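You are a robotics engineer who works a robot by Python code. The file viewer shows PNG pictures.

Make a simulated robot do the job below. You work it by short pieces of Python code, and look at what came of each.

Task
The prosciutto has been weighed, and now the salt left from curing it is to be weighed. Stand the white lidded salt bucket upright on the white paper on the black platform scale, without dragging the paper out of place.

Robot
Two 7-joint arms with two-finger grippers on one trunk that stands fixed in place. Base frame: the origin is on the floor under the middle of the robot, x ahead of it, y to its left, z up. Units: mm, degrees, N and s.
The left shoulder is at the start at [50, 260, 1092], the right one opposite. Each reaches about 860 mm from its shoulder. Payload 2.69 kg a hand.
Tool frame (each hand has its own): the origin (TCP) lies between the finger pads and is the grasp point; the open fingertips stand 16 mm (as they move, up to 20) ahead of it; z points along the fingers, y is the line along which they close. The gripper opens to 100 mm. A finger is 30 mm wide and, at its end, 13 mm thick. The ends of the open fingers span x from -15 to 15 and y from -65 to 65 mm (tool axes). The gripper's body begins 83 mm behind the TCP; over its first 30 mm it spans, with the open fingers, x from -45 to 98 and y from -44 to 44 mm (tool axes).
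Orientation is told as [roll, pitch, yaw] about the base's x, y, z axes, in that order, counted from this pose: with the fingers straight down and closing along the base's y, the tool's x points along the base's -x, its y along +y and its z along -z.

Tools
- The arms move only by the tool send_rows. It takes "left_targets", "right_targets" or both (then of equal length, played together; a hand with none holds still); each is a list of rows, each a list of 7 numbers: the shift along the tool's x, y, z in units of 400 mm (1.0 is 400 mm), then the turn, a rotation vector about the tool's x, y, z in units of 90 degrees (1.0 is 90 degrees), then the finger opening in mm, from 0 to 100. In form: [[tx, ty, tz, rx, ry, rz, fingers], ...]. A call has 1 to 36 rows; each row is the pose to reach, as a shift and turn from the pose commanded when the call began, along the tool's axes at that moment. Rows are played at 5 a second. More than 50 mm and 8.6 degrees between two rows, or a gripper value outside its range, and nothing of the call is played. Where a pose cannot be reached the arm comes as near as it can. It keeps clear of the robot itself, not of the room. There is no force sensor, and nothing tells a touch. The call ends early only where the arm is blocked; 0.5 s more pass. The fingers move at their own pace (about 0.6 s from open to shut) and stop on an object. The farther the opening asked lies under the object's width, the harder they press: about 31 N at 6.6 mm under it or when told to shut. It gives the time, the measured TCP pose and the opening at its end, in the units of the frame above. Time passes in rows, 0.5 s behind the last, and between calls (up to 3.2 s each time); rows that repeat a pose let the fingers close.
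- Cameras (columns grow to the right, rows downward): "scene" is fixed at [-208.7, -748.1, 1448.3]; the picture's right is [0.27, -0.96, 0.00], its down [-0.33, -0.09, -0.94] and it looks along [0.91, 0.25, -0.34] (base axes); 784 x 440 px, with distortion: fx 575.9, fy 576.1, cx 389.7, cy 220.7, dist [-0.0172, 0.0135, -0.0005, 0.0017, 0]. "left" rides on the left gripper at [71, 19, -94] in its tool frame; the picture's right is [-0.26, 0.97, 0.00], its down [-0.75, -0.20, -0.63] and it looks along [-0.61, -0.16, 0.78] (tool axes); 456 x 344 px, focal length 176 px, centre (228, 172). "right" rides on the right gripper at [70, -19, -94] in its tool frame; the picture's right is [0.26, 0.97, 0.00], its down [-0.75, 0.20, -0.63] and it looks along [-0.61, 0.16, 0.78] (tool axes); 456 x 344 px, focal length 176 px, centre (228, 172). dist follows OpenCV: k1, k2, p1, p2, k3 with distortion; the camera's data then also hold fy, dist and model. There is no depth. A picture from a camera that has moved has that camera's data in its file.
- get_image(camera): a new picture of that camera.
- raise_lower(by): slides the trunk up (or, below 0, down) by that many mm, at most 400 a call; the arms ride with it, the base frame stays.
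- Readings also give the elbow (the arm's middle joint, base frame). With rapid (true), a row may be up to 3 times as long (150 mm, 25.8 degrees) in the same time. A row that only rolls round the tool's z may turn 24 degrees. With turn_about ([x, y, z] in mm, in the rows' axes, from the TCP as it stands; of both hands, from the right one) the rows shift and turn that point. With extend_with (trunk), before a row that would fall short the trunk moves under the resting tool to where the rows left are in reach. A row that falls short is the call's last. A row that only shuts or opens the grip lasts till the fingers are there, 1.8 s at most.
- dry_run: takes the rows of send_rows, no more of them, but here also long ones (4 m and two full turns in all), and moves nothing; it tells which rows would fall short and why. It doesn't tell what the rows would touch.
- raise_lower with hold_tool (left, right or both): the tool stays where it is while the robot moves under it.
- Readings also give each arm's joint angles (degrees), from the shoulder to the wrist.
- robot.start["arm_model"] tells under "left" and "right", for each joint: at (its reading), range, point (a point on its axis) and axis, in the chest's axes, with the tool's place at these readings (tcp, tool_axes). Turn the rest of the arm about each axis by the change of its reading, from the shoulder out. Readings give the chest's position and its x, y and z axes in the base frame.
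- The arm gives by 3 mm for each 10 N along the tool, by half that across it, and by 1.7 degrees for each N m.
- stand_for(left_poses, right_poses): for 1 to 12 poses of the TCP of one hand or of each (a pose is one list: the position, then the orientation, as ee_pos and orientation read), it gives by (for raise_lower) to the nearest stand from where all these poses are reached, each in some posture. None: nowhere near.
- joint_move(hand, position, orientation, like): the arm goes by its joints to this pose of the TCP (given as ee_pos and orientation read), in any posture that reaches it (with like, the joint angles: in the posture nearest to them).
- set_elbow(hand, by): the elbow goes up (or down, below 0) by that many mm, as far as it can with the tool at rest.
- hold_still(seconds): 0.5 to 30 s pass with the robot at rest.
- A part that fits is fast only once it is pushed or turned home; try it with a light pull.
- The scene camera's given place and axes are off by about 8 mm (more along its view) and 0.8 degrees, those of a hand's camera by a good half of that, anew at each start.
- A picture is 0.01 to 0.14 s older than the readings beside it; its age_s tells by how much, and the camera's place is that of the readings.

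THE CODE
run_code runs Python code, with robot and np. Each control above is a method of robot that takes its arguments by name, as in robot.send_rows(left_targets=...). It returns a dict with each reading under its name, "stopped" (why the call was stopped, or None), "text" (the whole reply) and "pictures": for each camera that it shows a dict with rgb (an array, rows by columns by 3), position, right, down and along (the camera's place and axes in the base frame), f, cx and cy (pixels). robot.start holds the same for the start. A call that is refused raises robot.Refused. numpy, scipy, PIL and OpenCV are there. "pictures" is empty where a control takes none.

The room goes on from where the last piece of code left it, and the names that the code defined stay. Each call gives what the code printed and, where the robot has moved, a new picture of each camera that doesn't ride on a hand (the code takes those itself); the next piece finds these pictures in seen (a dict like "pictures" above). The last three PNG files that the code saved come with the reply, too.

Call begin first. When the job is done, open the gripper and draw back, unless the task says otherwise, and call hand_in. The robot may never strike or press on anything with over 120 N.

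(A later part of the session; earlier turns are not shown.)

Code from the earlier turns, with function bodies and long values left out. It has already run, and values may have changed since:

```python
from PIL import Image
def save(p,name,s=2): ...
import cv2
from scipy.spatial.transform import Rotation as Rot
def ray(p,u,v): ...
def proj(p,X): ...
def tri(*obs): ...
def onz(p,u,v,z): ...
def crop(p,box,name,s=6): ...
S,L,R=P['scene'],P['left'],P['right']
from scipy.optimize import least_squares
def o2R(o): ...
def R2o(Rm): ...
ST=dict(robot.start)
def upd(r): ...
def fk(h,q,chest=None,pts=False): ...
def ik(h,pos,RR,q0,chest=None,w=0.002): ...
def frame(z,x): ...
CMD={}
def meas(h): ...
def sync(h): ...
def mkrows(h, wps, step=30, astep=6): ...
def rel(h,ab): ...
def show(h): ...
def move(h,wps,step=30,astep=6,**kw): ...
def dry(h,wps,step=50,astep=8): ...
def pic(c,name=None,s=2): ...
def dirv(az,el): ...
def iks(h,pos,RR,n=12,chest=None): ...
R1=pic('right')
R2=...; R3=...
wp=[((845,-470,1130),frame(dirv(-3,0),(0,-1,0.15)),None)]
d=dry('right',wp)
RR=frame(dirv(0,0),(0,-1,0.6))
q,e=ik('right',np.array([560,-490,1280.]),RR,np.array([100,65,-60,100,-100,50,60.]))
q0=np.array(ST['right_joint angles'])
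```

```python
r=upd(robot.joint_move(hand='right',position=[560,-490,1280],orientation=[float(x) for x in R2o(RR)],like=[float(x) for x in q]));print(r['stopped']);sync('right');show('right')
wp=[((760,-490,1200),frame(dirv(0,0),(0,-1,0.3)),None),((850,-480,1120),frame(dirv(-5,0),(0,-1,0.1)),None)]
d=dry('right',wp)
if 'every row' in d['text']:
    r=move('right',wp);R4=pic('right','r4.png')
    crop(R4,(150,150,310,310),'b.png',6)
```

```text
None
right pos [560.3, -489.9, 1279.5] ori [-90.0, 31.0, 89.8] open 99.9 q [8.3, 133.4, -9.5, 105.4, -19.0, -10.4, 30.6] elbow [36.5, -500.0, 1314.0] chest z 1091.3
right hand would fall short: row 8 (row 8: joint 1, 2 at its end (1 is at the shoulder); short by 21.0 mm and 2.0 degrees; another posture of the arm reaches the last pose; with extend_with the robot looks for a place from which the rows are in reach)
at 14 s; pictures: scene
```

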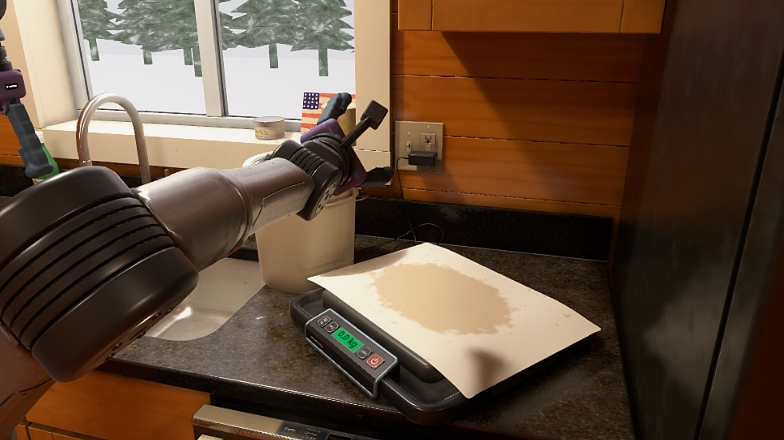

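```python
print(r['text'])
q,e=ik('right',np.array([560,-490,1280.]),RR,np.array([65,35,5,105,-150,70,50.]))
print(q,e,fk('right',q,None,True)[2][3])
q0=np.array(ST['right_joint angles'])
for s in np.linspace(0,1,6): print(fk('right',q0+(q-q0)*s)[0].round(), fk('right',q0+(q-q0)*s,None,True)[2][[3,5]].round().tolist())
q2,e=ik('right',np.array([560,-490,1280.]),RR,np.array([75,55,-20,105,40,-60,-110.]))
print(q2,e,fk('right',q2,None,True)[2][3])
for s in np.linspace(0,1,6): print(fk('right',q0+(q2-q0)*s)[0].round(), fk('right',q0+(q2-q0)*s,None,True)[2][[3,5]].round().tolist())
```

```text
clock: 14.1
left_ee_pos: [373.0, -48.2, 1265.0]
left_orientation: [0.1, -0.2, 0.0]
left_opening: 100.1
left_joint angles: [134.2, -3.3, -80.7, 59.0, -52.1, 115.1, -105.3]
left_elbow: [282.9, 223.6, 1325.0]
right_ee_pos: [560.3, -489.9, 1279.5]
right_orientation: [-90.0, 31.0, 89.8]
right_opening: 99.9
right_joint angles: [8.3, 133.4, -9.5, 105.4, -19.0, -10.4, 30.6]
right_elbow: [36.5, -500.0, 1314.0]
trunk travel left (down, up): [-150.0, 173.0]
chest position: [-0.0, -0.6, 1091.3]
chest axes: [[1.0, 0.0, 0.0001], [0.0, 1.0, -0.0001], [-0.0001, 0.0001, 1.0]]
[  58.3   35.8   16.1  105.4 -140.8   80.2   55.5] 0.0 [ 285.04995954 -458.07414942  968.67495897]
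[ 560. -491. 1279.] [[37.0, -503.0, 1316.0], [355.0, -491.0, 1279.0]]
[ 538. -459. 1277.] [[27.0, -563.0, 1223.0], [340.0, -513.0, 1275.0]]
[ 523. -449. 1275.] [[56.0, -590.0, 1123.0], [332.0, -524.0, 1271.0]]
[ 527. -458. 1277.] [[118.0, -580.0, 1037.0], [333.0, -525.0, 1269.0]]
[ 543. -479. 1282.] [[201.0, -534.0, 983.0], [341.0, -514.0, 1271.0]]
[ 560. -491. 1280.] [[285.0, -458.0, 969.0], [355.0, -490.0, 1280.0]]
[  53.3   62.6   -2.   105.4   53.   -59.9 -104.1] 0.0 [ 184.21481209 -553.20397576 1016.12915552]
[ 560. -491. 1279.] [[37.0, -503.0, 1316.0], [355.0, -491.0, 1279.0]]
[ 536. -540. 1324.] [[22.0, -550.0, 1249.0], [339.0, -514.0, 1274.0]]
[ 519. -585. 1331.] [[31.0, -580.0, 1175.0], [333.0, -526.0, 1267.0]]
[ 521. -601. 1310.] [[64.0, -591.0, 1106.0], [336.0, -525.0, 1263.0]]
[ 541. -570. 1285.] [[118.0, -582.0, 1050.0], [345.0, -513.0, 1266.0]]
[ 560. -490. 1280.] [[184.0, -553.0, 1016.0], [355.0, -490.0, 1280.0]]
at 14 s; pictures: none, as the robot has not moved
```

```python
r=upd(robot.raise_lower(by=60));sync('right');sync('left');show('right')
r=upd(robot.joint_move(hand='right',position=[560,-490,1340],orientation=[float(x) for x in R2o(RR)],like=[58.3,35.8,16.1,105.4,-140.8,80.2,55.5]));print(r['stopped']);sync('right');show('right')
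wp=[((760,-490,1200),frame(dirv(0,0),(0,-1,0.3)),None),((850,-480,1120),frame(dirv(-5,0),(0,-1,0.1)),None)]
d=dry('right',wp)
```

```text
right pos [560.4, -490.8, 1338.0] ori [-89.9, 31.0, 89.8] open 99.9 q [8.3, 133.4, -9.6, 105.5, -19.4, -10.4, 30.9] elbow [35.6, -500.6, 1379.7] chest z 1151.8
None
right pos [559.6, -491.0, 1339.7] ori [-90.0, 31.0, 89.8] open 99.9 q [8.3, 133.4, -9.6, 105.5, -19.4, -10.4, 30.9] elbow [35.6, -500.6, 1379.7] chest z 1151.8
right hand would fall short: row 8 (row 8: joint 1, 2 at its end (1 is at the shoulder); short by 39.0 mm and 4.0 degrees; another posture of the arm reaches the last pose; with extend_with the robot looks for a place from which the rows are in reach)
at 16 s; pictures: scene
```

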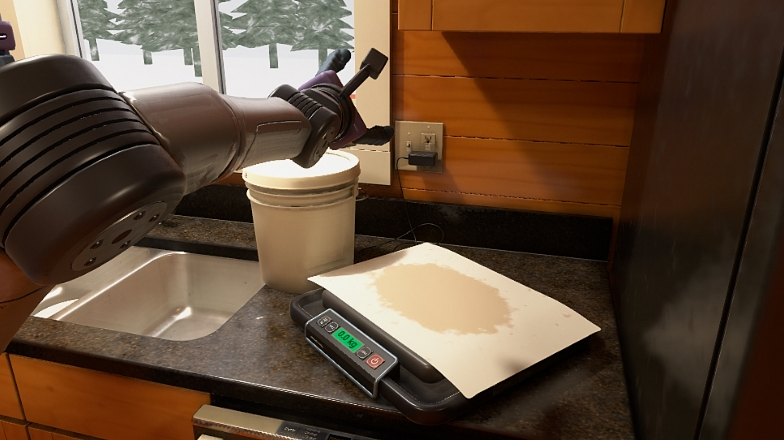

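```python
r=move('right',[((545,-500,1180),RR,None)])
r=upd(robot.set_elbow(hand='right',by=-300));print(r['text']);sync('right');show('right')
```

```text
err [-3.   1.   1.4] rot [-0.  -0.3 -0. ]
right pos [542.0, -499.0, 1181.4] ori [-90.3, 31.0, 89.8] open 99.9 q [11.2, 115.1, -23.6, 116.7, -32.8, -25.7, 22.8] elbow [42.9, -562.1, 1287.0] chest z 1151.9
clock: 20.8
left_ee_pos: [373.0, -48.7, 1326.1]
left_orientation: [0.0, -0.1, 0.0]
left_opening: 100.1
left_joint angles: [134.8, -3.7, -80.8, 57.6, -51.8, 115.7, -105.9]
left_elbow: [283.5, 221.0, 1380.7]
right_ee_pos: [542.1, -499.4, 1181.1]
right_orientation: [-90.1, 30.9, 89.9]
right_opening: 99.9
right_joint angles: [99.1, 96.4, -92.1, 116.4, 19.4, -21.2, -49.3]
right_elbow: [36.1, -587.7, 1142.6]
right hand out of reach, approached as far as the arm can: row 1
trunk travel left (down, up): [-202.0, 120.0]
chest position: [1.4, 1.1, 1145.5]
chest axes: [[1.0, 0.0, 0.0002], [0.0, 1.0, -0.0003], [-0.0002, 0.0003, 1.0]]
right pos [542.1, -499.4, 1181.1] ori [-90.1, 30.9, 89.9] open 99.9 q [99.1, 96.4, -92.1, 116.4, 19.4, -21.2, -49.3] elbow [36.1, -587.7, 1142.6] chest z 1145.5
at 21 s; pictures: scene
```

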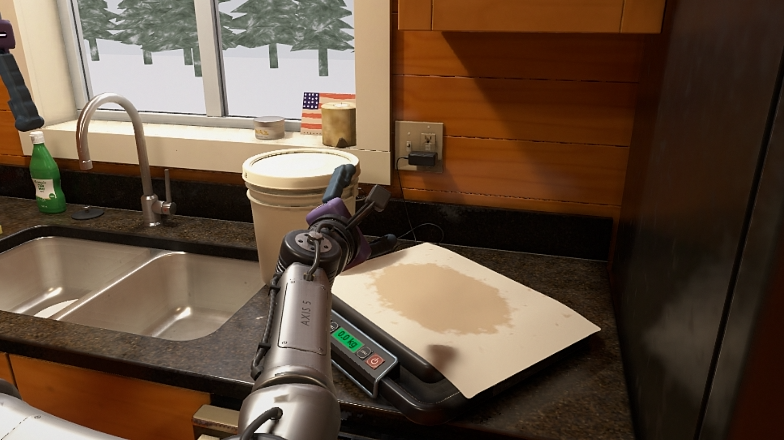

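```python
wp=[((760,-500,1180),frame(dirv(0,0),(0,-1,0.3)),None),((850,-485,1130),frame(dirv(-6,-2),(0,-1,0.1)),None)]
d=dry('right',wp)
if 'every row' in d['text']:
    r=move('right',wp);R4=pic('right','r4.png')
    crop(R4,(150,150,310,310),'b.png',6)
```

```text
every row is in reach
err [5.1 1.2 0.3] rot [0.1 0.1 0.5]
right pos [855.1, -483.8, 1130.3] ori [-87.9, 5.9, 84.7] open 99.9 q [89.3, 34.8, -89.7, 32.6, 26.5, -3.8, -32.6] elbow [333.2, -430.9, 1141.3] chest z 1144.3
at 24 s; pictures: scene, r4.png, b.png
```

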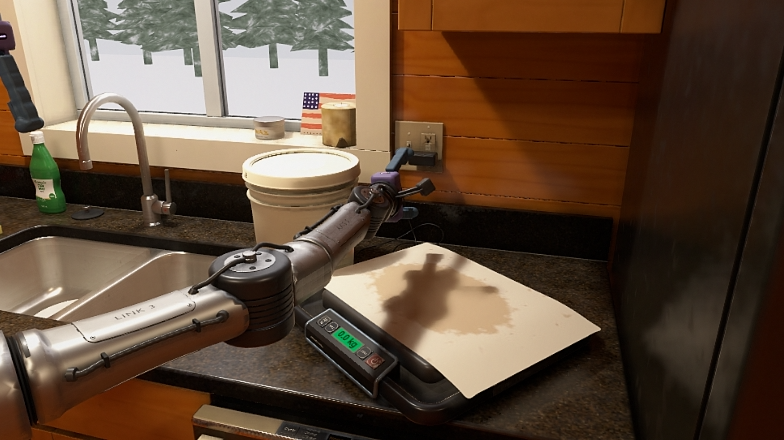

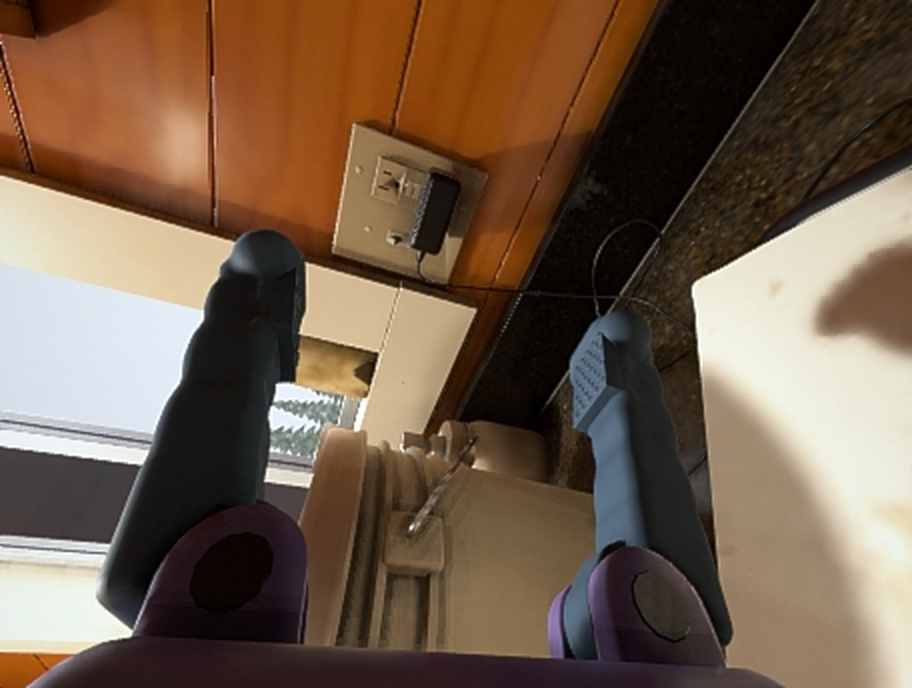

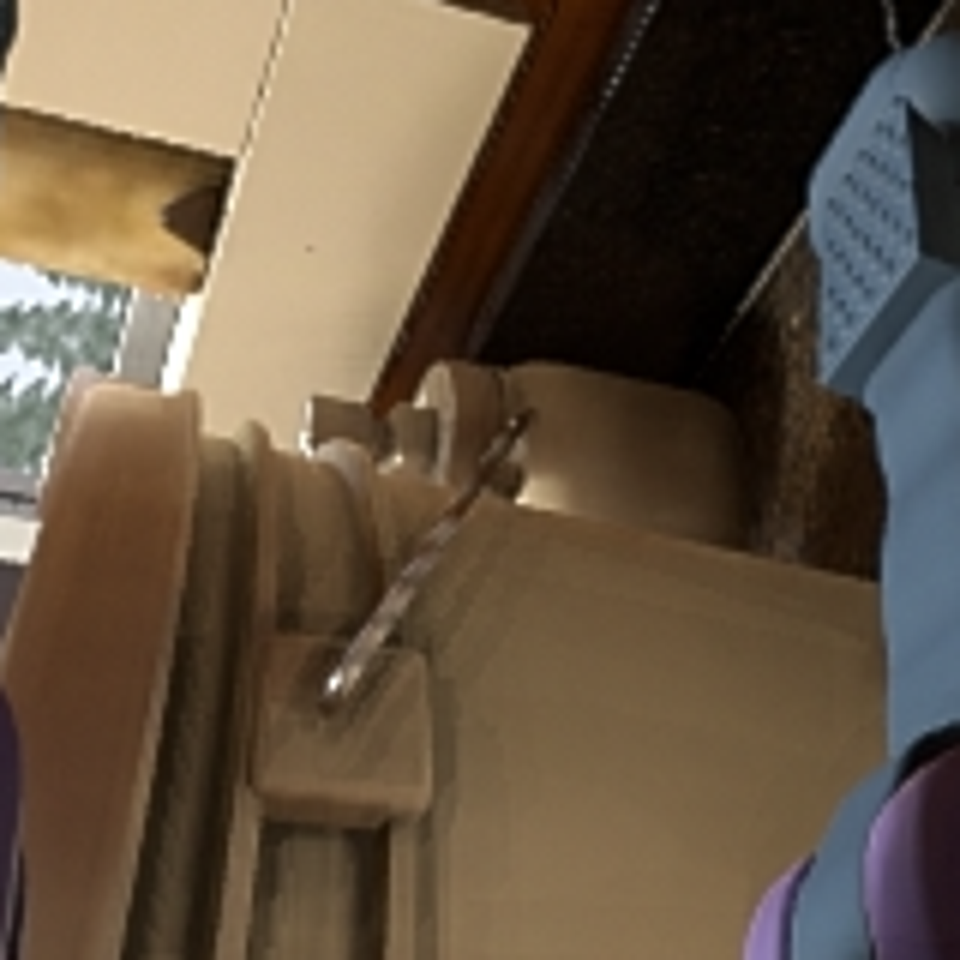

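```python
r=upd(robot.hold_still(seconds=1));show('right')
R4=pic('right','r4.png')
print('ear hole',tri((R4,204.5,267),(R3,216,222.3),(R2,221.5,163.2)))
print('dispenser top',tri((R4,201.5,220.5),(R3,191.5,178.5)))
# lid top outer edge points
E=[(S,[(225+u/6,130+v/6) for u,v in [(104,222),(160,172),(280,125),(450,104),(620,107),(760,136),(805,180),(760,222),(640,262),(480,285),(300,285),(180,265)]]),
   (R1,[(170+u/9,80+v/9) for u,v in [(100,5),(300,58),(460,145),(555,235),(582,320),(540,420),(400,490),(220,517),(30,500)]]+[(127,102),(140,86.5),(170,79.5)]),
   (R2,[(170+u/9,115+v/9) for u,v in [(10,143),(170,88),(290,115),(328,220),(300,370),(220,530),(100,700),(0,805)]]),
   (R3,[(160+u/8,155+v/8) for u,v in [(10,262),(140,175),(200,205),(224,320),(205,520),(160,740),(90,940)]])]
def circ(c,r,n=720):
    a=np.linspace(0,2*np.pi,n);return np.c_[c[0]+r*np.cos(a),c[1]+r*np.sin(a),np.full(n,c[2])]
def res(x,EE):
    out=[]
    for p,pts in EE:
        for u,v in pts:
            X=ray(p,u-0.0,v-0.0);o,d=X;C=circ(x[:3],x[3],3000)-o
            out.append(np.linalg.norm(C-np.outer(C@d,d),axis=1).min())
    return np.array(out)
for EE in (E,E[1:]):
    s=least_squares(res,[837,-267,1155,117],args=(EE,),diff_step=1e-3);print(s.x.round(1),s.fun.round(1))
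crop(R4,(140,190,300,330),'b.png',6)
```

```text
right pos [855.0, -483.8, 1130.2] ori [-87.7, 6.2, 84.6] open 99.9 q [89.2, 34.9, -89.5, 32.9, 26.3, -4.0, -32.7] elbow [334.5, -433.5, 1138.0] chest z 1144.3
ear hole (array([ 840.2, -388.3, 1116.3]), [2.3, 2.3, 1.5])
dispenser top (array([1030.8, -228.6, 1083.4]), [2.8, 2.8])
[ 839.  -271.  1163.7  115.8] [0.5 3.  2.3 3.9 4.5 4.4 2.8 0.8 0.2 1.4 1.8 1.4 2.  2.4 2.4 0.4 0.4 0.3
 1.2 0.2 1.5 2.3 3.9 1.8 1.3 0.2 0.1 1.8 2.4 2.9 2.  1.3 0.5 0.3 1.3 0.8
 0.4 1.7 1.9]
[ 840.4 -269.8 1162.3  115.5] [1.4 1.5 1.4 1.  1.2 0.8 0.6 0.5 1.6 2.5 3.5 1.2 2.  1.  0.8 1.5 2.3 2.8
 1.9 1.2 1.3 0.1 0.9 0.2 0.1 1.3 1.6]
at 25 s; pictures: scene, r4.png, b.png
```

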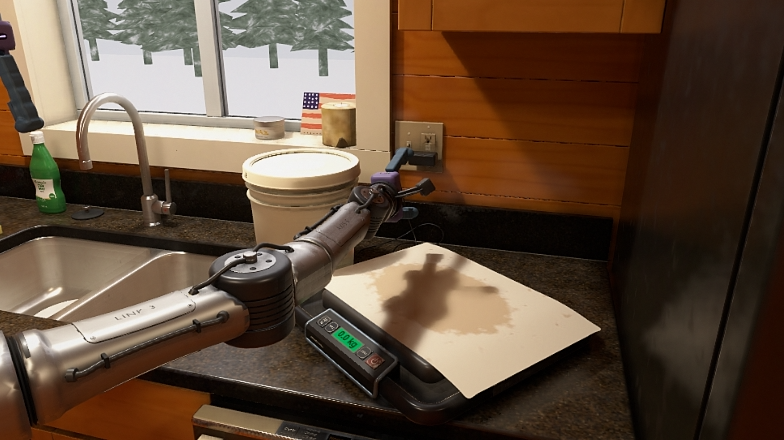

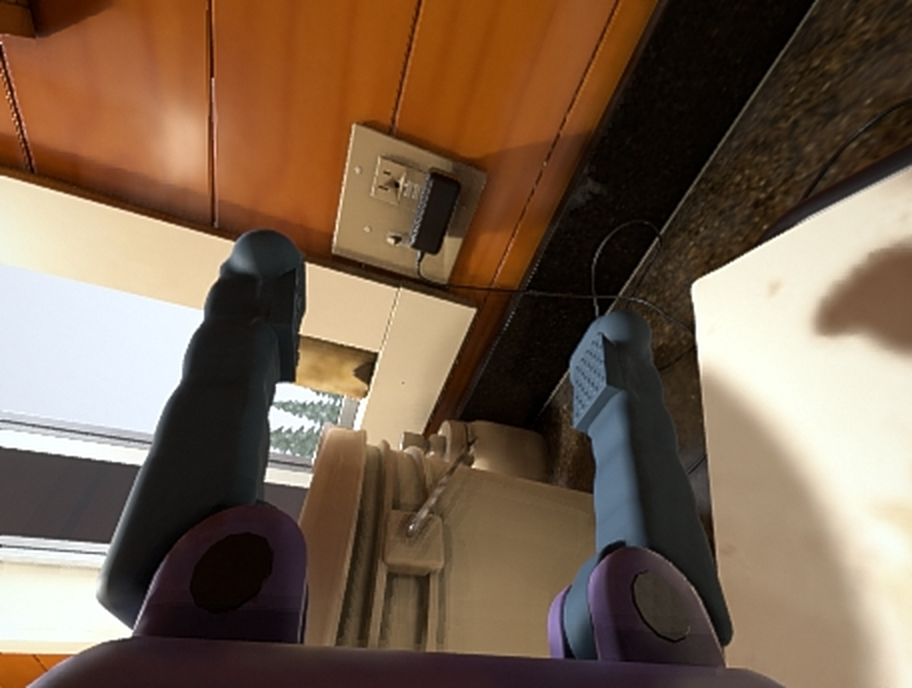

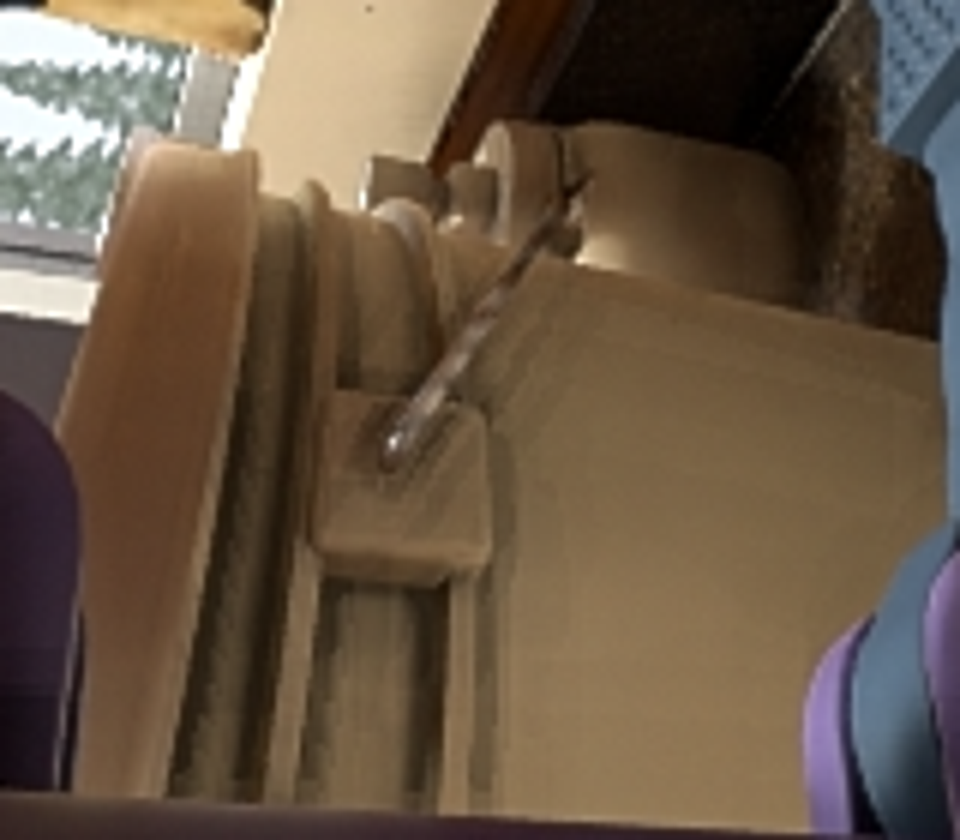

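```python
W4=[(140+u/6,190+v/6) for u,v in [(395,440),(440,380),(490,305),(540,238),(580,185)]]
W3=[(160+u/8,155+v/8) for u,v in [(480,515),(520,458),(560,400),(588,350),(580,320),(550,305),(500,317),(465,327)]]
W2=[(170+u/9,115+v/9) for u,v in [(505,425),(540,390),(575,345),(550,333),(500,333),(465,335)]]
WS=[(225+u/6,130+v/6) for u,v in [(812,352),(840,380),(858,402),(830,418),(790,424)]]
H=np.array([840,-270,1116.])
def onplane(p,u,v,th,H=H,yaw=0):
    e=dirv(yaw,th);ax=dirv(yaw+90,0);n=np.cross(e,ax);o,d=ray(p,u,v);X=o+d*((H-o)@n)/(d@n)
    return np.array([(X-H)@e,(X-H)@ax]).round()
for th in (-18,-22,-26,-30):
    print('th',th)
    for nm,p,W in (('R4',R4,W4),('R3',R3,W3),('R2',R2,W2),('S',S,WS)):
        print(nm,[onplane(p,u,v,th).tolist() for u,v in W])
```

```text
th -18
R4 [[-0.0, -120.0], [-9.0, -150.0], [-13.0, -172.0], [-19.0, -192.0], [-22.0, -204.0]]
R3 [[3.0, -129.0], [13.0, -137.0], [23.0, -145.0], [33.0, -150.0], [45.0, -144.0], [57.0, -131.0], [65.0, -112.0], [70.0, -97.0]]
R2 [[1.0, -127.0], [12.0, -133.0], [28.0, -138.0], [39.0, -129.0], [49.0, -113.0], [55.0, -101.0]]
S [[-72.0, -150.0], [126106.0, 38908.0], [-2416.0, -877.0], [-1790.0, -693.0], [-1654.0, -658.0]]
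th -22
R4 [[-0.0, -121.0], [-15.0, -158.0], [-21.0, -183.0], [-29.0, -203.0], [-34.0, -215.0]]
R3 [[3.0, -129.0], [14.0, -135.0], [26.0, -142.0], [38.0, -146.0], [51.0, -138.0], [65.0, -123.0], [75.0, -102.0], [81.0, -86.0]]
R2 [[2.0, -127.0], [14.0, -132.0], [33.0, -136.0], [46.0, -126.0], [59.0, -108.0], [66.0, -96.0]]
S [[-7.0, -129.0], [114.0, -102.0], [232.0, -74.0], [358.0, -24.0], [433.0, 19.0]]
th -26
R4 [[-2.0, -123.0], [-50.0, -209.0], [-61.0, -230.0], [-69.0, -245.0], [-74.0, -252.0]]
R3 [[3.0, -128.0], [16.0, -133.0], [30.0, -138.0], [44.0, -140.0], [60.0, -131.0], [78.0, -113.0], [90.0, -88.0], [98.0, -70.0]]
R2 [[2.0, -127.0], [17.0, -130.0], [41.0, -132.0], [58.0, -121.0], [74.0, -101.0], [84.0, -87.0]]
S [[-4.0, -128.0], [57.0, -120.0], [111.0, -111.0], [163.0, -85.0], [192.0, -60.0]]
th -30
R4 [[1.0, -119.0], [35.0, -89.0], [70.0, -71.0], [180.0, 17.0], [451.0, 239.0]]
R3 [[4.0, -128.0], [19.0, -131.0], [35.0, -133.0], [52.0, -133.0], [73.0, -120.0], [96.0, -97.0], [112.0, -68.0], [124.0, -46.0]]
R2 [[3.0, -126.0], [22.0, -128.0], [54.0, -127.0], [77.0, -112.0], [100.0, -89.0], [115.0, -71.0]]
S [[-3.0, -128.0], [38.0, -126.0], [73.0, -123.0], [106.0, -103.0], [124.0, -82.0]]
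at 25 s; pictures: none, as the robot has not moved
```

```python
pT,RT=meas('right')
def tool_pt(p,u,v,x,pT=pT,RT=RT):
    o,d=ray(p,u,v);o=RT.T@(o-pT);d=RT.T@d
    return (o+d*(x-o[0])/d[0]).round(1)
print('cam in tool',RT.T@(R4['position']-pT))
for nm,pts in (('L outer',[(265,230),(240,240),(222,272),(205,310),(185,360),(150,450),(100,590),(110,615)]),('L inner',[(295,245),(303,270),(298,330),(295,380),(275,385),(265,480)]),('R',[(620,311),(645,322),(655,360),(675,450),(700,520),(733,630),(600,333),(606,390),(584,432),(571,365),(595,440),(597,550)]),('purple',[(250,505),(300,540),(303,640),(135,630),(625,547),(590,590),(590,660),(720,660)])):
    print(nm,[tool_pt(R4,u/2,v/2,12)[1:].tolist() for u,v in pts])
crop(S,(115,40,225,210),'a.png',6)
crop(seen['scene'],(340,125,450,245),'b.png',8)
# profile: silhouette points in R4 -> (r,z) of closest approach to the axis
def prof(p,u,v,c=(840,-270)):
    o,d=ray(p,u,v);t=((np.array(c)-o[:2])@d[:2])/(d[:2]@d[:2]);X=o+t*d
    return round(float(np.linalg.norm(X[:2]-c)),1),round(float(X[2]),1)
for nm,(u,v) in dict(lidtop=(135,135),lidsk=(165,145),skirtbot=(255,152),wall=(280,198),rib1=(312,181),wall2=(355,212),rib2=(405,200),wall3=(470,240),wall4=(700,288),wall5=(935,342)).items():
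    print(nm,prof(R4,140+u/6,190+v/6))
```

```text
cam in tool [ 70.5530412  -17.41358539 -94.80725405]
L outer [[-67.0, 18.6], [-70.2, 8.5], [-66.3, -10.3], [-62.0, -26.8], [-57.4, -42.8], [-51.7, -62.4], [-45.9, -80.7], [-43.3, -83.0]]
L inner [[-55.7, 13.4], [-48.7, -0.4], [-41.1, -27.3], [-36.4, -43.0], [-39.5, -45.2], [-33.6, -64.8]]
R [[65.1, 21.8], [74.4, 17.6], [66.6, -7.0], [53.8, -43.9], [50.1, -61.3], [44.9, -79.5], [49.4, 2.1], [41.1, -26.8], [29.3, -43.3], [32.7, -19.0], [31.6, -45.1], [23.7, -69.5]]
purple [[-34.1, -68.9], [-25.4, -73.0], [-21.4, -84.1], [-39.9, -84.2], [29.7, -68.4], [20.3, -75.8], [17.5, -84.4], [39.7, -83.4]]
lidtop (115.1, 1166.6)
lidsk (114.1, 1159.7)
skirtbot (116.3, 1139.7)
wall (107.2, 1131.2)
rib1 (112.3, 1125.0)
wall2 (107.1, 1113.0)
rib2 (111.9, 1102.0)
wall3 (105.5, 1083.3)
wall4 (103.8, 1018.9)
wall5 (100.6, 943.5)
at 25 s; pictures: a.png, b.png
```

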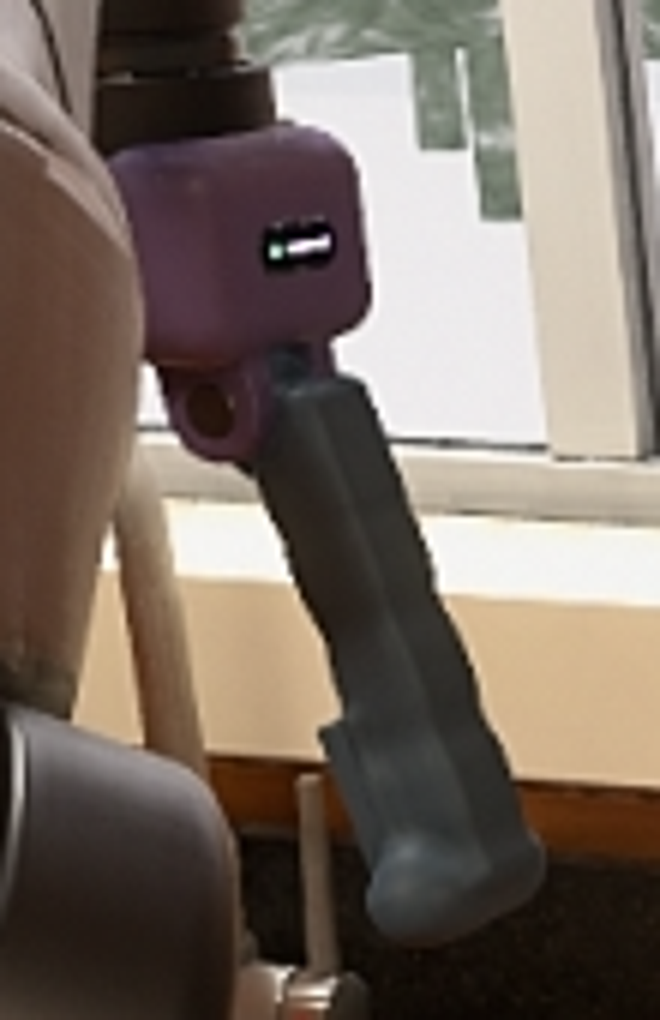

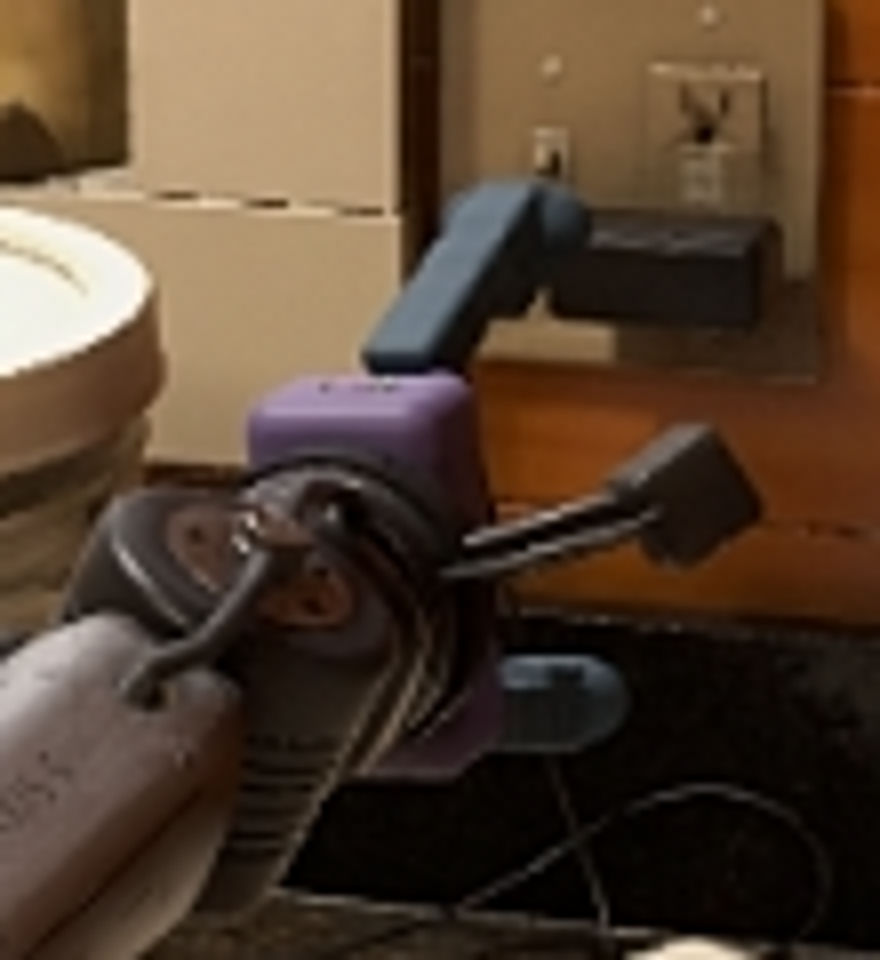

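```python
def fr(az,el,roll):
    # roll 0: camera on the right, lower finger = +y tool; roll 90: camera on top
    z=dirv(az,el);xr=dirv(az-90,0);up=np.cross(xr,z)
    return frame(z,np.cos(np.radians(roll))*xr+np.sin(np.radians(roll))*up)
def shot(h='right'):
    r=robot.get_image(camera=h);upd(r);p=r['pictures'][h];p['tp'],p['tR']=meas(h);return p
CAL=[]
poses=[((780,-510,1150),fr(0,-5,0)),((760,-510,1170),fr(0,-10,30)),((740,-500,1170),fr(5,-10,60)),((720,-490,1170),fr(5,-10,90)),((700,-490,1170),fr(0,-10,120)),((690,-500,1150),fr(-10,-20,150)),
 ((670,-520,1120),fr(0,-35,110)),((680,-500,1150),fr(20,-25,80)),((710,-480,1150),fr(28,-5,50)),((730,-470,1130),fr(25,5,20)),((760,-470,1130),fr(20,0,-10))]
d=dry('right',[(p,RR,None) for p,RR in poses],step=80,astep=15)
if 'every row' in d['text']:
    for p,RR in poses:
        r=move('right',[(p,RR,None)],astep=8);CAL.append(shot())
    Image.fromarray(np.vstack([np.hstack([c['rgb'] for c in (CAL+CAL[:1])[i:i+4]]) for i in (0,4,8)])).save('a.png')
```

```text
right hand would fall short: row 17, 18, 19, 20, 21, 22, 23, 24, 25, 26, 27, 28 (row 17: joint 3, 7 at its end (1 is at the shoulder); short by 11.0 mm and 10.0 degrees; another posture of the arm reaches the last pose; with extend_with the robot looks for a place from which the rows are in reach)
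at 25 s; pictures: scene
```

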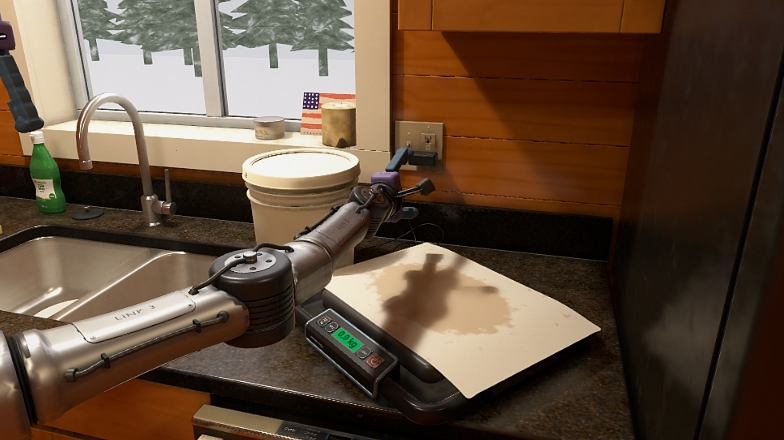

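```python
def okdry(h,wps,**k):
    ab=mkrows(h,wps,50,8)
    if len(ab)>36: ab=[ab[int(i)] for i in np.linspace(0,len(ab)-1,36)]
    t=robot.dry_run(**{h+'_targets':rel(h,ab)})['text']
    if 'every row' not in t: print(t)
    return 'every row' in t
poses=[((780,-510,1150),fr(0,-5,0)),((760,-510,1170),fr(0,-12,30)),((740,-500,1170),fr(5,-15,60)),((720,-490,1170),fr(8,-15,90)),((700,-490,1170),fr(10,-12,120)),
 ((680,-500,1150),fr(20,-25,80)),((710,-480,1150),fr(28,-5,50)),((730,-470,1130),fr(25,5,20)),((760,-470,1130),fr(20,0,-10)),((750,-490,1130),fr(15,0,-40))]
for p,RR in poses:
    if not okdry('right',[(p,RR,None)]): continue
    r=move('right',[(p,RR,None)],astep=8);CAL.append(shot())
n=len(CAL);Image.fromarray(np.vstack([np.hstack([c['rgb'] for c in (CAL+CAL)[i:i+4]]) for i in range(0,n,4)])).save('a.png')
for c in CAL: print((c['tR'].T@(c['position']-c['tp'])).round(1),(c['tR'].T@c['along']).round(4))
```

```text
err [3.3 2.3 0.2] rot [0.2 0.1 0.3]
right pos [783.3, -507.7, 1150.2] ori [-84.9, -0.2, 90.3] open 99.9 q [101.1, 53.5, -105.9, 59.1, 40.6, -4.8, -31.0] elbow [258.9, -511.6, 1178.5] chest z 1144.3
err [3.7 1.2 0.5] rot [-0.1  0.3  0.4]
right pos [763.7, -508.8, 1170.5] ori [-75.9, 29.3, 97.4] open 99.9 q [126.4, 47.0, -147.1, 63.2, 43.1, 0.4, -38.3] elbow [250.0, -492.0, 1267.8] chest z 1144.3
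err [ 1.8 -0.1  0. ] rot [-0.   0.2  0.3]
right pos [741.8, -500.1, 1170.0] ori [-61.5, 56.7, 119.7] open 99.9 q [130.1, 49.8, -147.9, 66.7, -11.7, 6.1, -16.4] elbow [229.9, -501.5, 1274.8] chest z 1144.4
err [ 3.8  2.1 -0.4] rot [-0.3 -0.1  0.1]
right pos [723.8, -487.9, 1169.6] ori [1.1, 75.1, -170.8] open 99.9 q [131.9, 54.7, -144.8, 72.8, -29.4, 6.3, -34.1] elbow [211.9, -522.7, 1263.1] chest z 1144.3
err [ 3.5  1.6 -0.2] rot [-0.1  0.2  0.1]
right pos [703.5, -488.4, 1169.8] ori [66.7, 57.8, -99.9] open 99.9 q [129.5, 62.3, -136.4, 77.7, -45.7, 6.9, -55.7] elbow [187.8, -546.2, 1236.3] chest z 1144.4
err [ 2.   3.  -0.8] rot [-0.   0.1  0.2]
right pos [682.0, -497.0, 1149.2] ori [-20.4, 63.1, 177.6] open 99.9 q [121.6, 64.6, -121.4, 69.5, -44.6, 33.0, -26.2] elbow [188.7, -549.9, 1216.2] chest z 1145.0
err [ 3.3  2.5 -2.9] rot [-0.   0.1  0.3]
right pos [713.3, -477.5, 1147.1] ori [-82.1, 49.7, 124.3] open 99.9 q [96.3, 63.7, -96.1, 62.4, -9.1, 30.2, -39.4] elbow [214.7, -547.2, 1162.3] chest z 1145.0
err [ 2.9  1.  -0.4] rot [-0.   0.1  0.3]
right pos [732.9, -469.0, 1129.6] ori [-95.2, 19.9, 113.5] open 99.9 q [83.1, 60.5, -85.0, 60.7, 14.1, 26.2, -36.1] elbow [227.7, -537.7, 1125.3] chest z 1147.1
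err [ 3.6  0.9 -0.6] rot [0.1 0.1 0.3]
right pos [763.6, -469.1, 1129.4] ori [-89.9, -10.1, 110.3] open 99.9 q [92.7, 55.9, -98.6, 56.4, 16.8, 20.5, -2.8] elbow [250.0, -523.0, 1152.2] chest z 1147.0
err [ 2.6  0.8 -1.5] rot [0.2 0.1 0.2]
right pos [752.6, -489.2, 1128.5] ori [-90.0, -40.2, 105.2] open 99.9 q [94.2, 59.3, -100.7, 61.8, 26.7, 14.1, 18.2] elbow [234.9, -534.4, 1157.5] chest z 1147.0
[ 70.8 -19.1 -93.5] [-0.6102  0.1611  0.7757]
[ 69.4 -17.4 -95. ] [-0.6085  0.1602  0.7772]
[ 69.7 -19.  -93. ] [-0.6082  0.1634  0.7767]
[ 70.  -20.  -93.9] [-0.6084  0.1617  0.777 ]
[ 69.1 -19.6 -94.6] [-0.6084  0.1609  0.7771]
[ 69.4 -17.  -93.5] [-0.6086  0.1619  0.7767]
[ 70.9 -18.8 -95. ] [-0.6092  0.1624  0.7762]
[ 71.6 -18.4 -93. ] [-0.6087  0.1624  0.7766]
[ 71.1 -18.3 -94.4] [-0.6072  0.163   0.7776]
[ 69.7 -19.1 -94.7] [-0.6069  0.1633  0.7778]
at 38 s; pictures: scene, a.png
```

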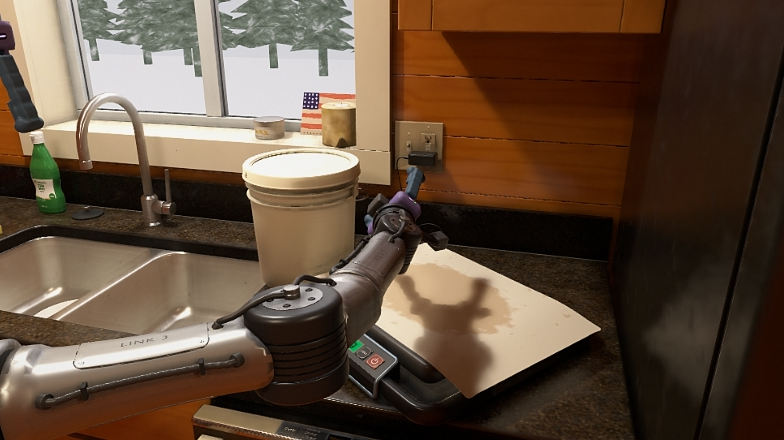

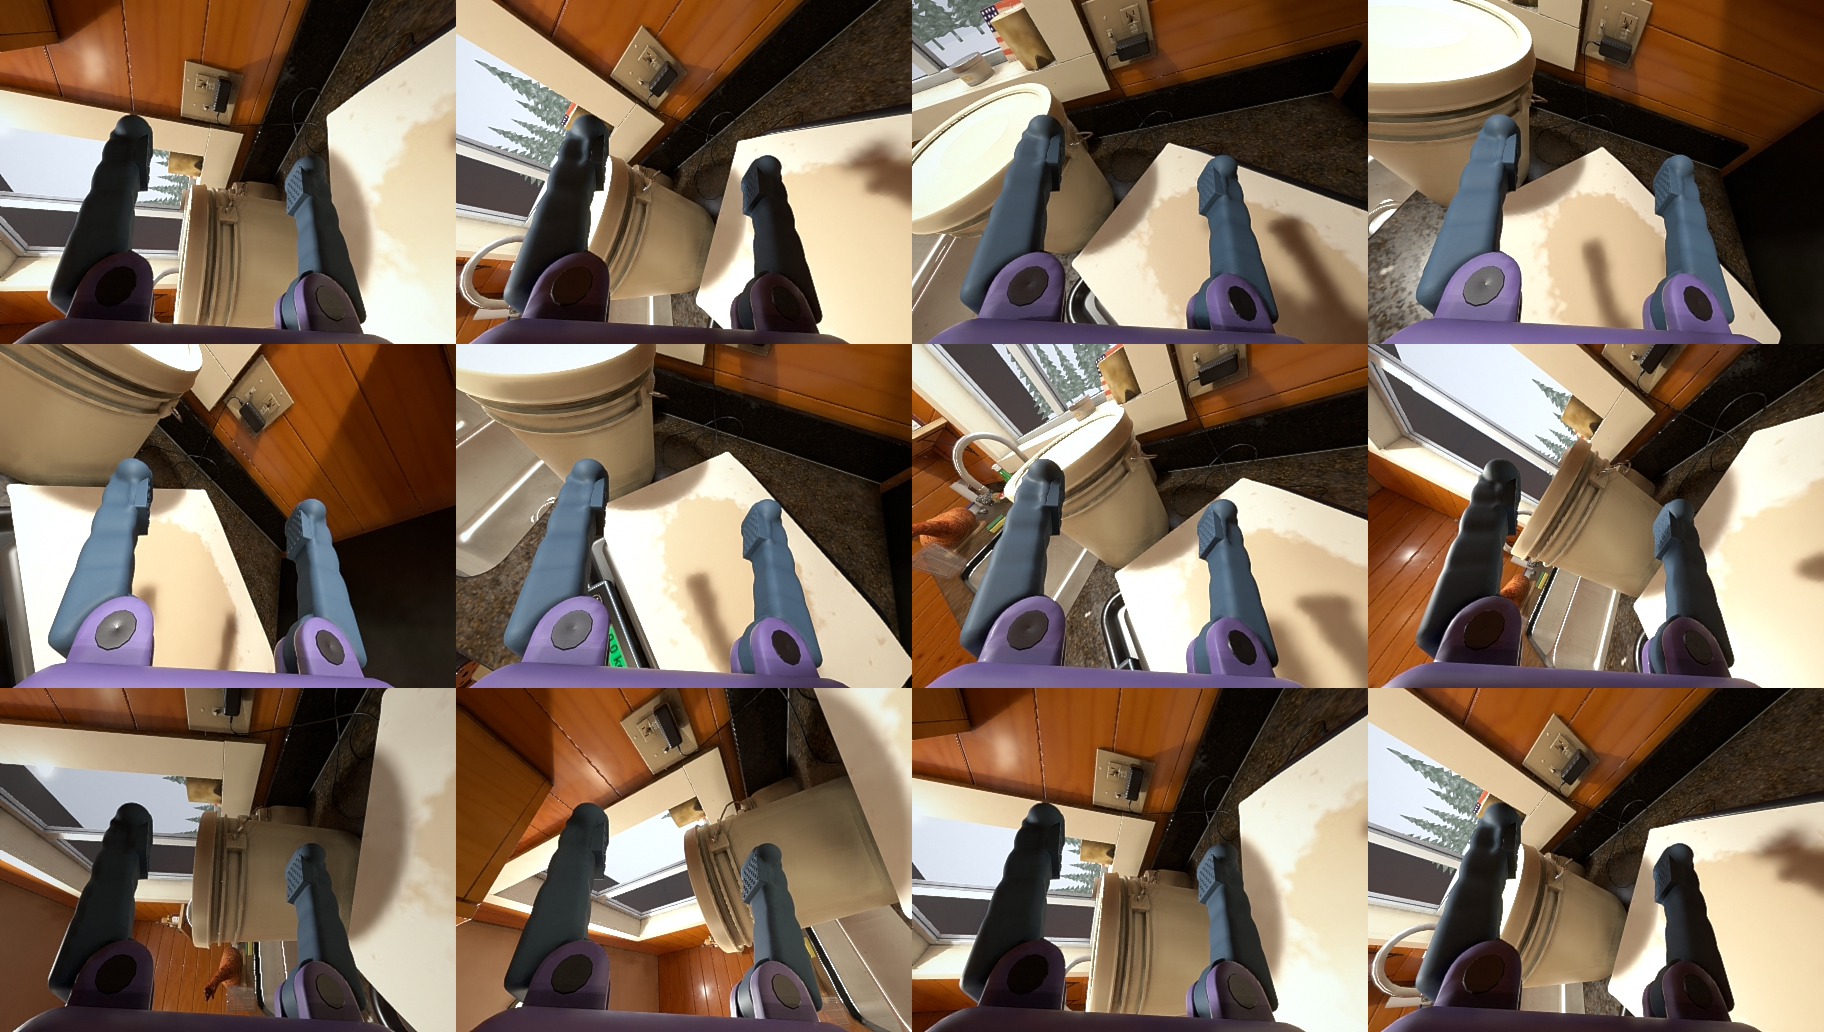

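```python
CMD['right']=(CMD['right'][0]+[3.1,1.4,-0.5],Rot.from_rotvec(np.radians([0,0.1,0.25])).as_matrix()@CMD['right'][1])
IM=[R,R1,R2,R3,R4]+CAL
mask=np.full((344,456),255,np.uint8)
for poly in ([(130,110),(155,120),(156,195),(142,200),(140,248),(157,265),(158,344),(0,344),(45,315),(45,290),(90,170),(108,120)],[(308,151),(330,158),(345,220),(372,315),(420,344),(270,344),(272,295),(292,268),(292,222),(281,215),(281,175)],[(0,344),(30,312),(380,322),(456,344)]):
    cv2.fillPoly(mask,[np.array(poly,np.int32)],0)
mask2=cv2.resize(cv2.erode(mask,np.ones((5,5))),None,fx=2,fy=2,interpolation=cv2.INTER_NEAREST)
sift=cv2.SIFT_create(contrastThreshold=0.02)
FE=[]
for p in IM:
    g=cv2.cvtColor(p['rgb'],cv2.COLOR_RGB2GRAY);g=(255*(g/255.)**0.7).astype(np.uint8);g=cv2.resize(g,None,fx=2,fy=2,interpolation=cv2.INTER_CUBIC)
    k,d=sift.detectAndCompute(g,mask2);FE.append((np.array([(np.array(a.pt)-0.25+0.5)/2 for a in k]),d))
bf=cv2.BFMatcher()
def Cm(p): return np.stack([p['right'],p['down'],p['along']],1)
def cor(p,x):
    C=Cm(p);C2=C@Rot.from_rotvec(np.radians(x[3:6])).as_matrix()
    q=dict(p);q['position']=p['position']+C@x[:3];q['right'],q['down'],q['along']=C2.T;return q
def dirs(p,uv):
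    d=np.c_[(uv[:,0]-p['cx'])/p['f'],(uv[:,1]-p['cy'])/p['f'],np.ones(len(uv))]@Cm(p).T
    return d/np.linalg.norm(d,axis=1)[:,None]
def epi(a,b,ua,ub):
    da,db=dirs(a,ua),dirs(b,ub);t=b['position']-a['position'];t=t/np.linalg.norm(t)
    na=np.cross(t,da);nb=np.cross(t,db)
    return (na*db).sum(1)/np.sqrt((na**2).sum(1)+(nb**2).sum(1))*176
M=[]
for i in range(len(IM)):
    for j in range(i):
        m=[a for a,b in bf.knnMatch(FE[i][1],FE[j][1],k=2) if a.distance<0.72*b.distance]
        if not m: continue
        ua=FE[i][0][[a.queryIdx for a in m]];ub=FE[j][0][[a.trainIdx for a in m]]
        e=epi(IM[i],IM[j],ua,ub);k=np.abs(e)<6
        if k.sum()>=3: M.append((i,j,ua[k],ub[k]))
print(len(M),sum(len(m[2]) for m in M))
def resid(x):
    Q=[cor(cor(p,x[:6]),x[6+6*i:12+6*i]) for i,p in enumerate(IM)]
    e=np.concatenate([epi(Q[i],Q[j],ua,ub) for i,j,ua,ub in M])/0.3
    e=np.sign(e)*np.sqrt(np.log1p(e**2))
    pr=x[6:].reshape(-1,6)/[0.7,0.7,0.7,0.1,0.1,0.1]
    return np.r_[e,pr.ravel(),x[:6]/[4,4,4,.5,.5,.5]]
s=least_squares(resid,np.zeros(6+6*len(IM)),max_nfev=40)
HE=s.x[:6];print(HE.round(2),np.sqrt(np.diag(np.linalg.inv(s.jac.T@s.jac)))[:6].round(2));print(s.x[6:].reshape(-1,6).round(2))
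Q=[cor(cor(p,HE),s.x[6+6*i:12+6*i]) for i,p in enumerate(IM)]
print(np.median(np.abs(np.concatenate([epi(Q[i],Q[j],ua,ub) for i,j,ua,ub in M]))),np.median(np.abs(np.concatenate([epi(IM[i],IM[j],ua,ub) for i,j,ua,ub in M]))))
```

```text
96 7039
[ 2.35 -0.9   2.71 -0.04 -0.49  0.79] [0.35 0.56 0.73 0.04 0.05 0.07]
[[-0.07 -0.13  0.03  0.   -0.01  0.05]
 [-0.64  0.22 -0.25  0.07 -0.02  0.02]
 [ 0.84  0.49  0.2  -0.03 -0.04 -0.05]
 [-0.55  0.38 -0.07 -0.02 -0.06  0.04]
 [-0.08 -0.54  0.05  0.05  0.    0.05]
 [ 0.39  0.55  0.58  0.04  0.12  0.02]
 [ 0.21 -0.24  0.24  0.01 -0.   -0.02]
 [ 0.27  0.04 -0.01 -0.02 -0.05 -0.15]
 [ 0.65  0.64  0.18 -0.01  0.09 -0.01]
 [ 0.15 -1.18 -0.14 -0.1   0.01 -0.03]
 [-0.73 -0.45 -0.29  0.05  0.01  0.03]
 [ 0.58 -0.34 -0.35 -0.02 -0.04  0.01]
 [ 0.3   0.66 -0.06 -0.02 -0.02  0.05]
 [-0.45  0.33 -0.15 -0.04 -0.02 -0.04]
 [-0.8  -0.46  0.12  0.03 -0.02  0.04]]
0.09094811336560016 0.4358145228920685
at 38 s; pictures: none, as the robot has not moved
```

```python
from PIL import ImageDraw
Rq,R1q,R2q,R3q,R4q=Q[:5]
E2=[(R1q,E[1][1]),(R2q,E[2][1]),(R3q,E[3][1])]
s2=least_squares(res,[840,-270,1163,116],args=(E2,),diff_step=1e-3);print('lid',s2.x.round(1),s2.fun.round(1))
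print('ear hole',tri((R4q,204.5,267),(R3q,216,222.3),(R2q,221.5,163.2)))
def tile(p,X,half=30,s=8,marks=None,label=''):
    u,v=proj(p,X)[0];u0,v0=int(u)-half,int(v)-half
    a=p['rgb'].astype(float);im=Image.fromarray((255*(a/255)**0.8).astype(np.uint8)).crop((u0,v0,u0+2*half,v0+2*half)).resize((2*half*s,2*half*s),Image.BICUBIC)
    dr=ImageDraw.Draw(im)
    for pts,col in (marks or []):
        for a,b in proj(p,pts): 
            x,y=(a-u0)*s,(b-v0)*s;dr.ellipse((x-1.5,y-1.5,x+1.5,y+1.5),fill=col)
    dr.text((3,3),f'{label} {u0},{v0}',fill=(0,255,0))
    return np.array(im)
def mont(ts,name,n=4):
    while len(ts)%n: ts.append(np.zeros_like(ts[0]))
    Image.fromarray(np.vstack([np.hstack(ts[i:i+n]) for i in range(0,len(ts),n)])).save(name)
mont([tile(Q[i],(855,-392,1108),25,8,label=str(i)) for i in (2,3,4,5,6,7,8,9,10,11,12,13)],'a.png')
```

```text
lid [ 841.7 -269.4 1163.   115.9] [0.6 1.6 2.1 0.1 0.6 1.  0.5 0.2 0.7 1.4 2.4 0.1 1.2 0.1 0.8 0.1 0.7 1.5
 1.1 0.8 3.  0.3 0.5 0.1 0.6 0.4 0.3]
ear hole (array([ 842.1, -387.6, 1116.2]), [0.9, 1.1, 0.2])
at 38 s; pictures: a.png
```

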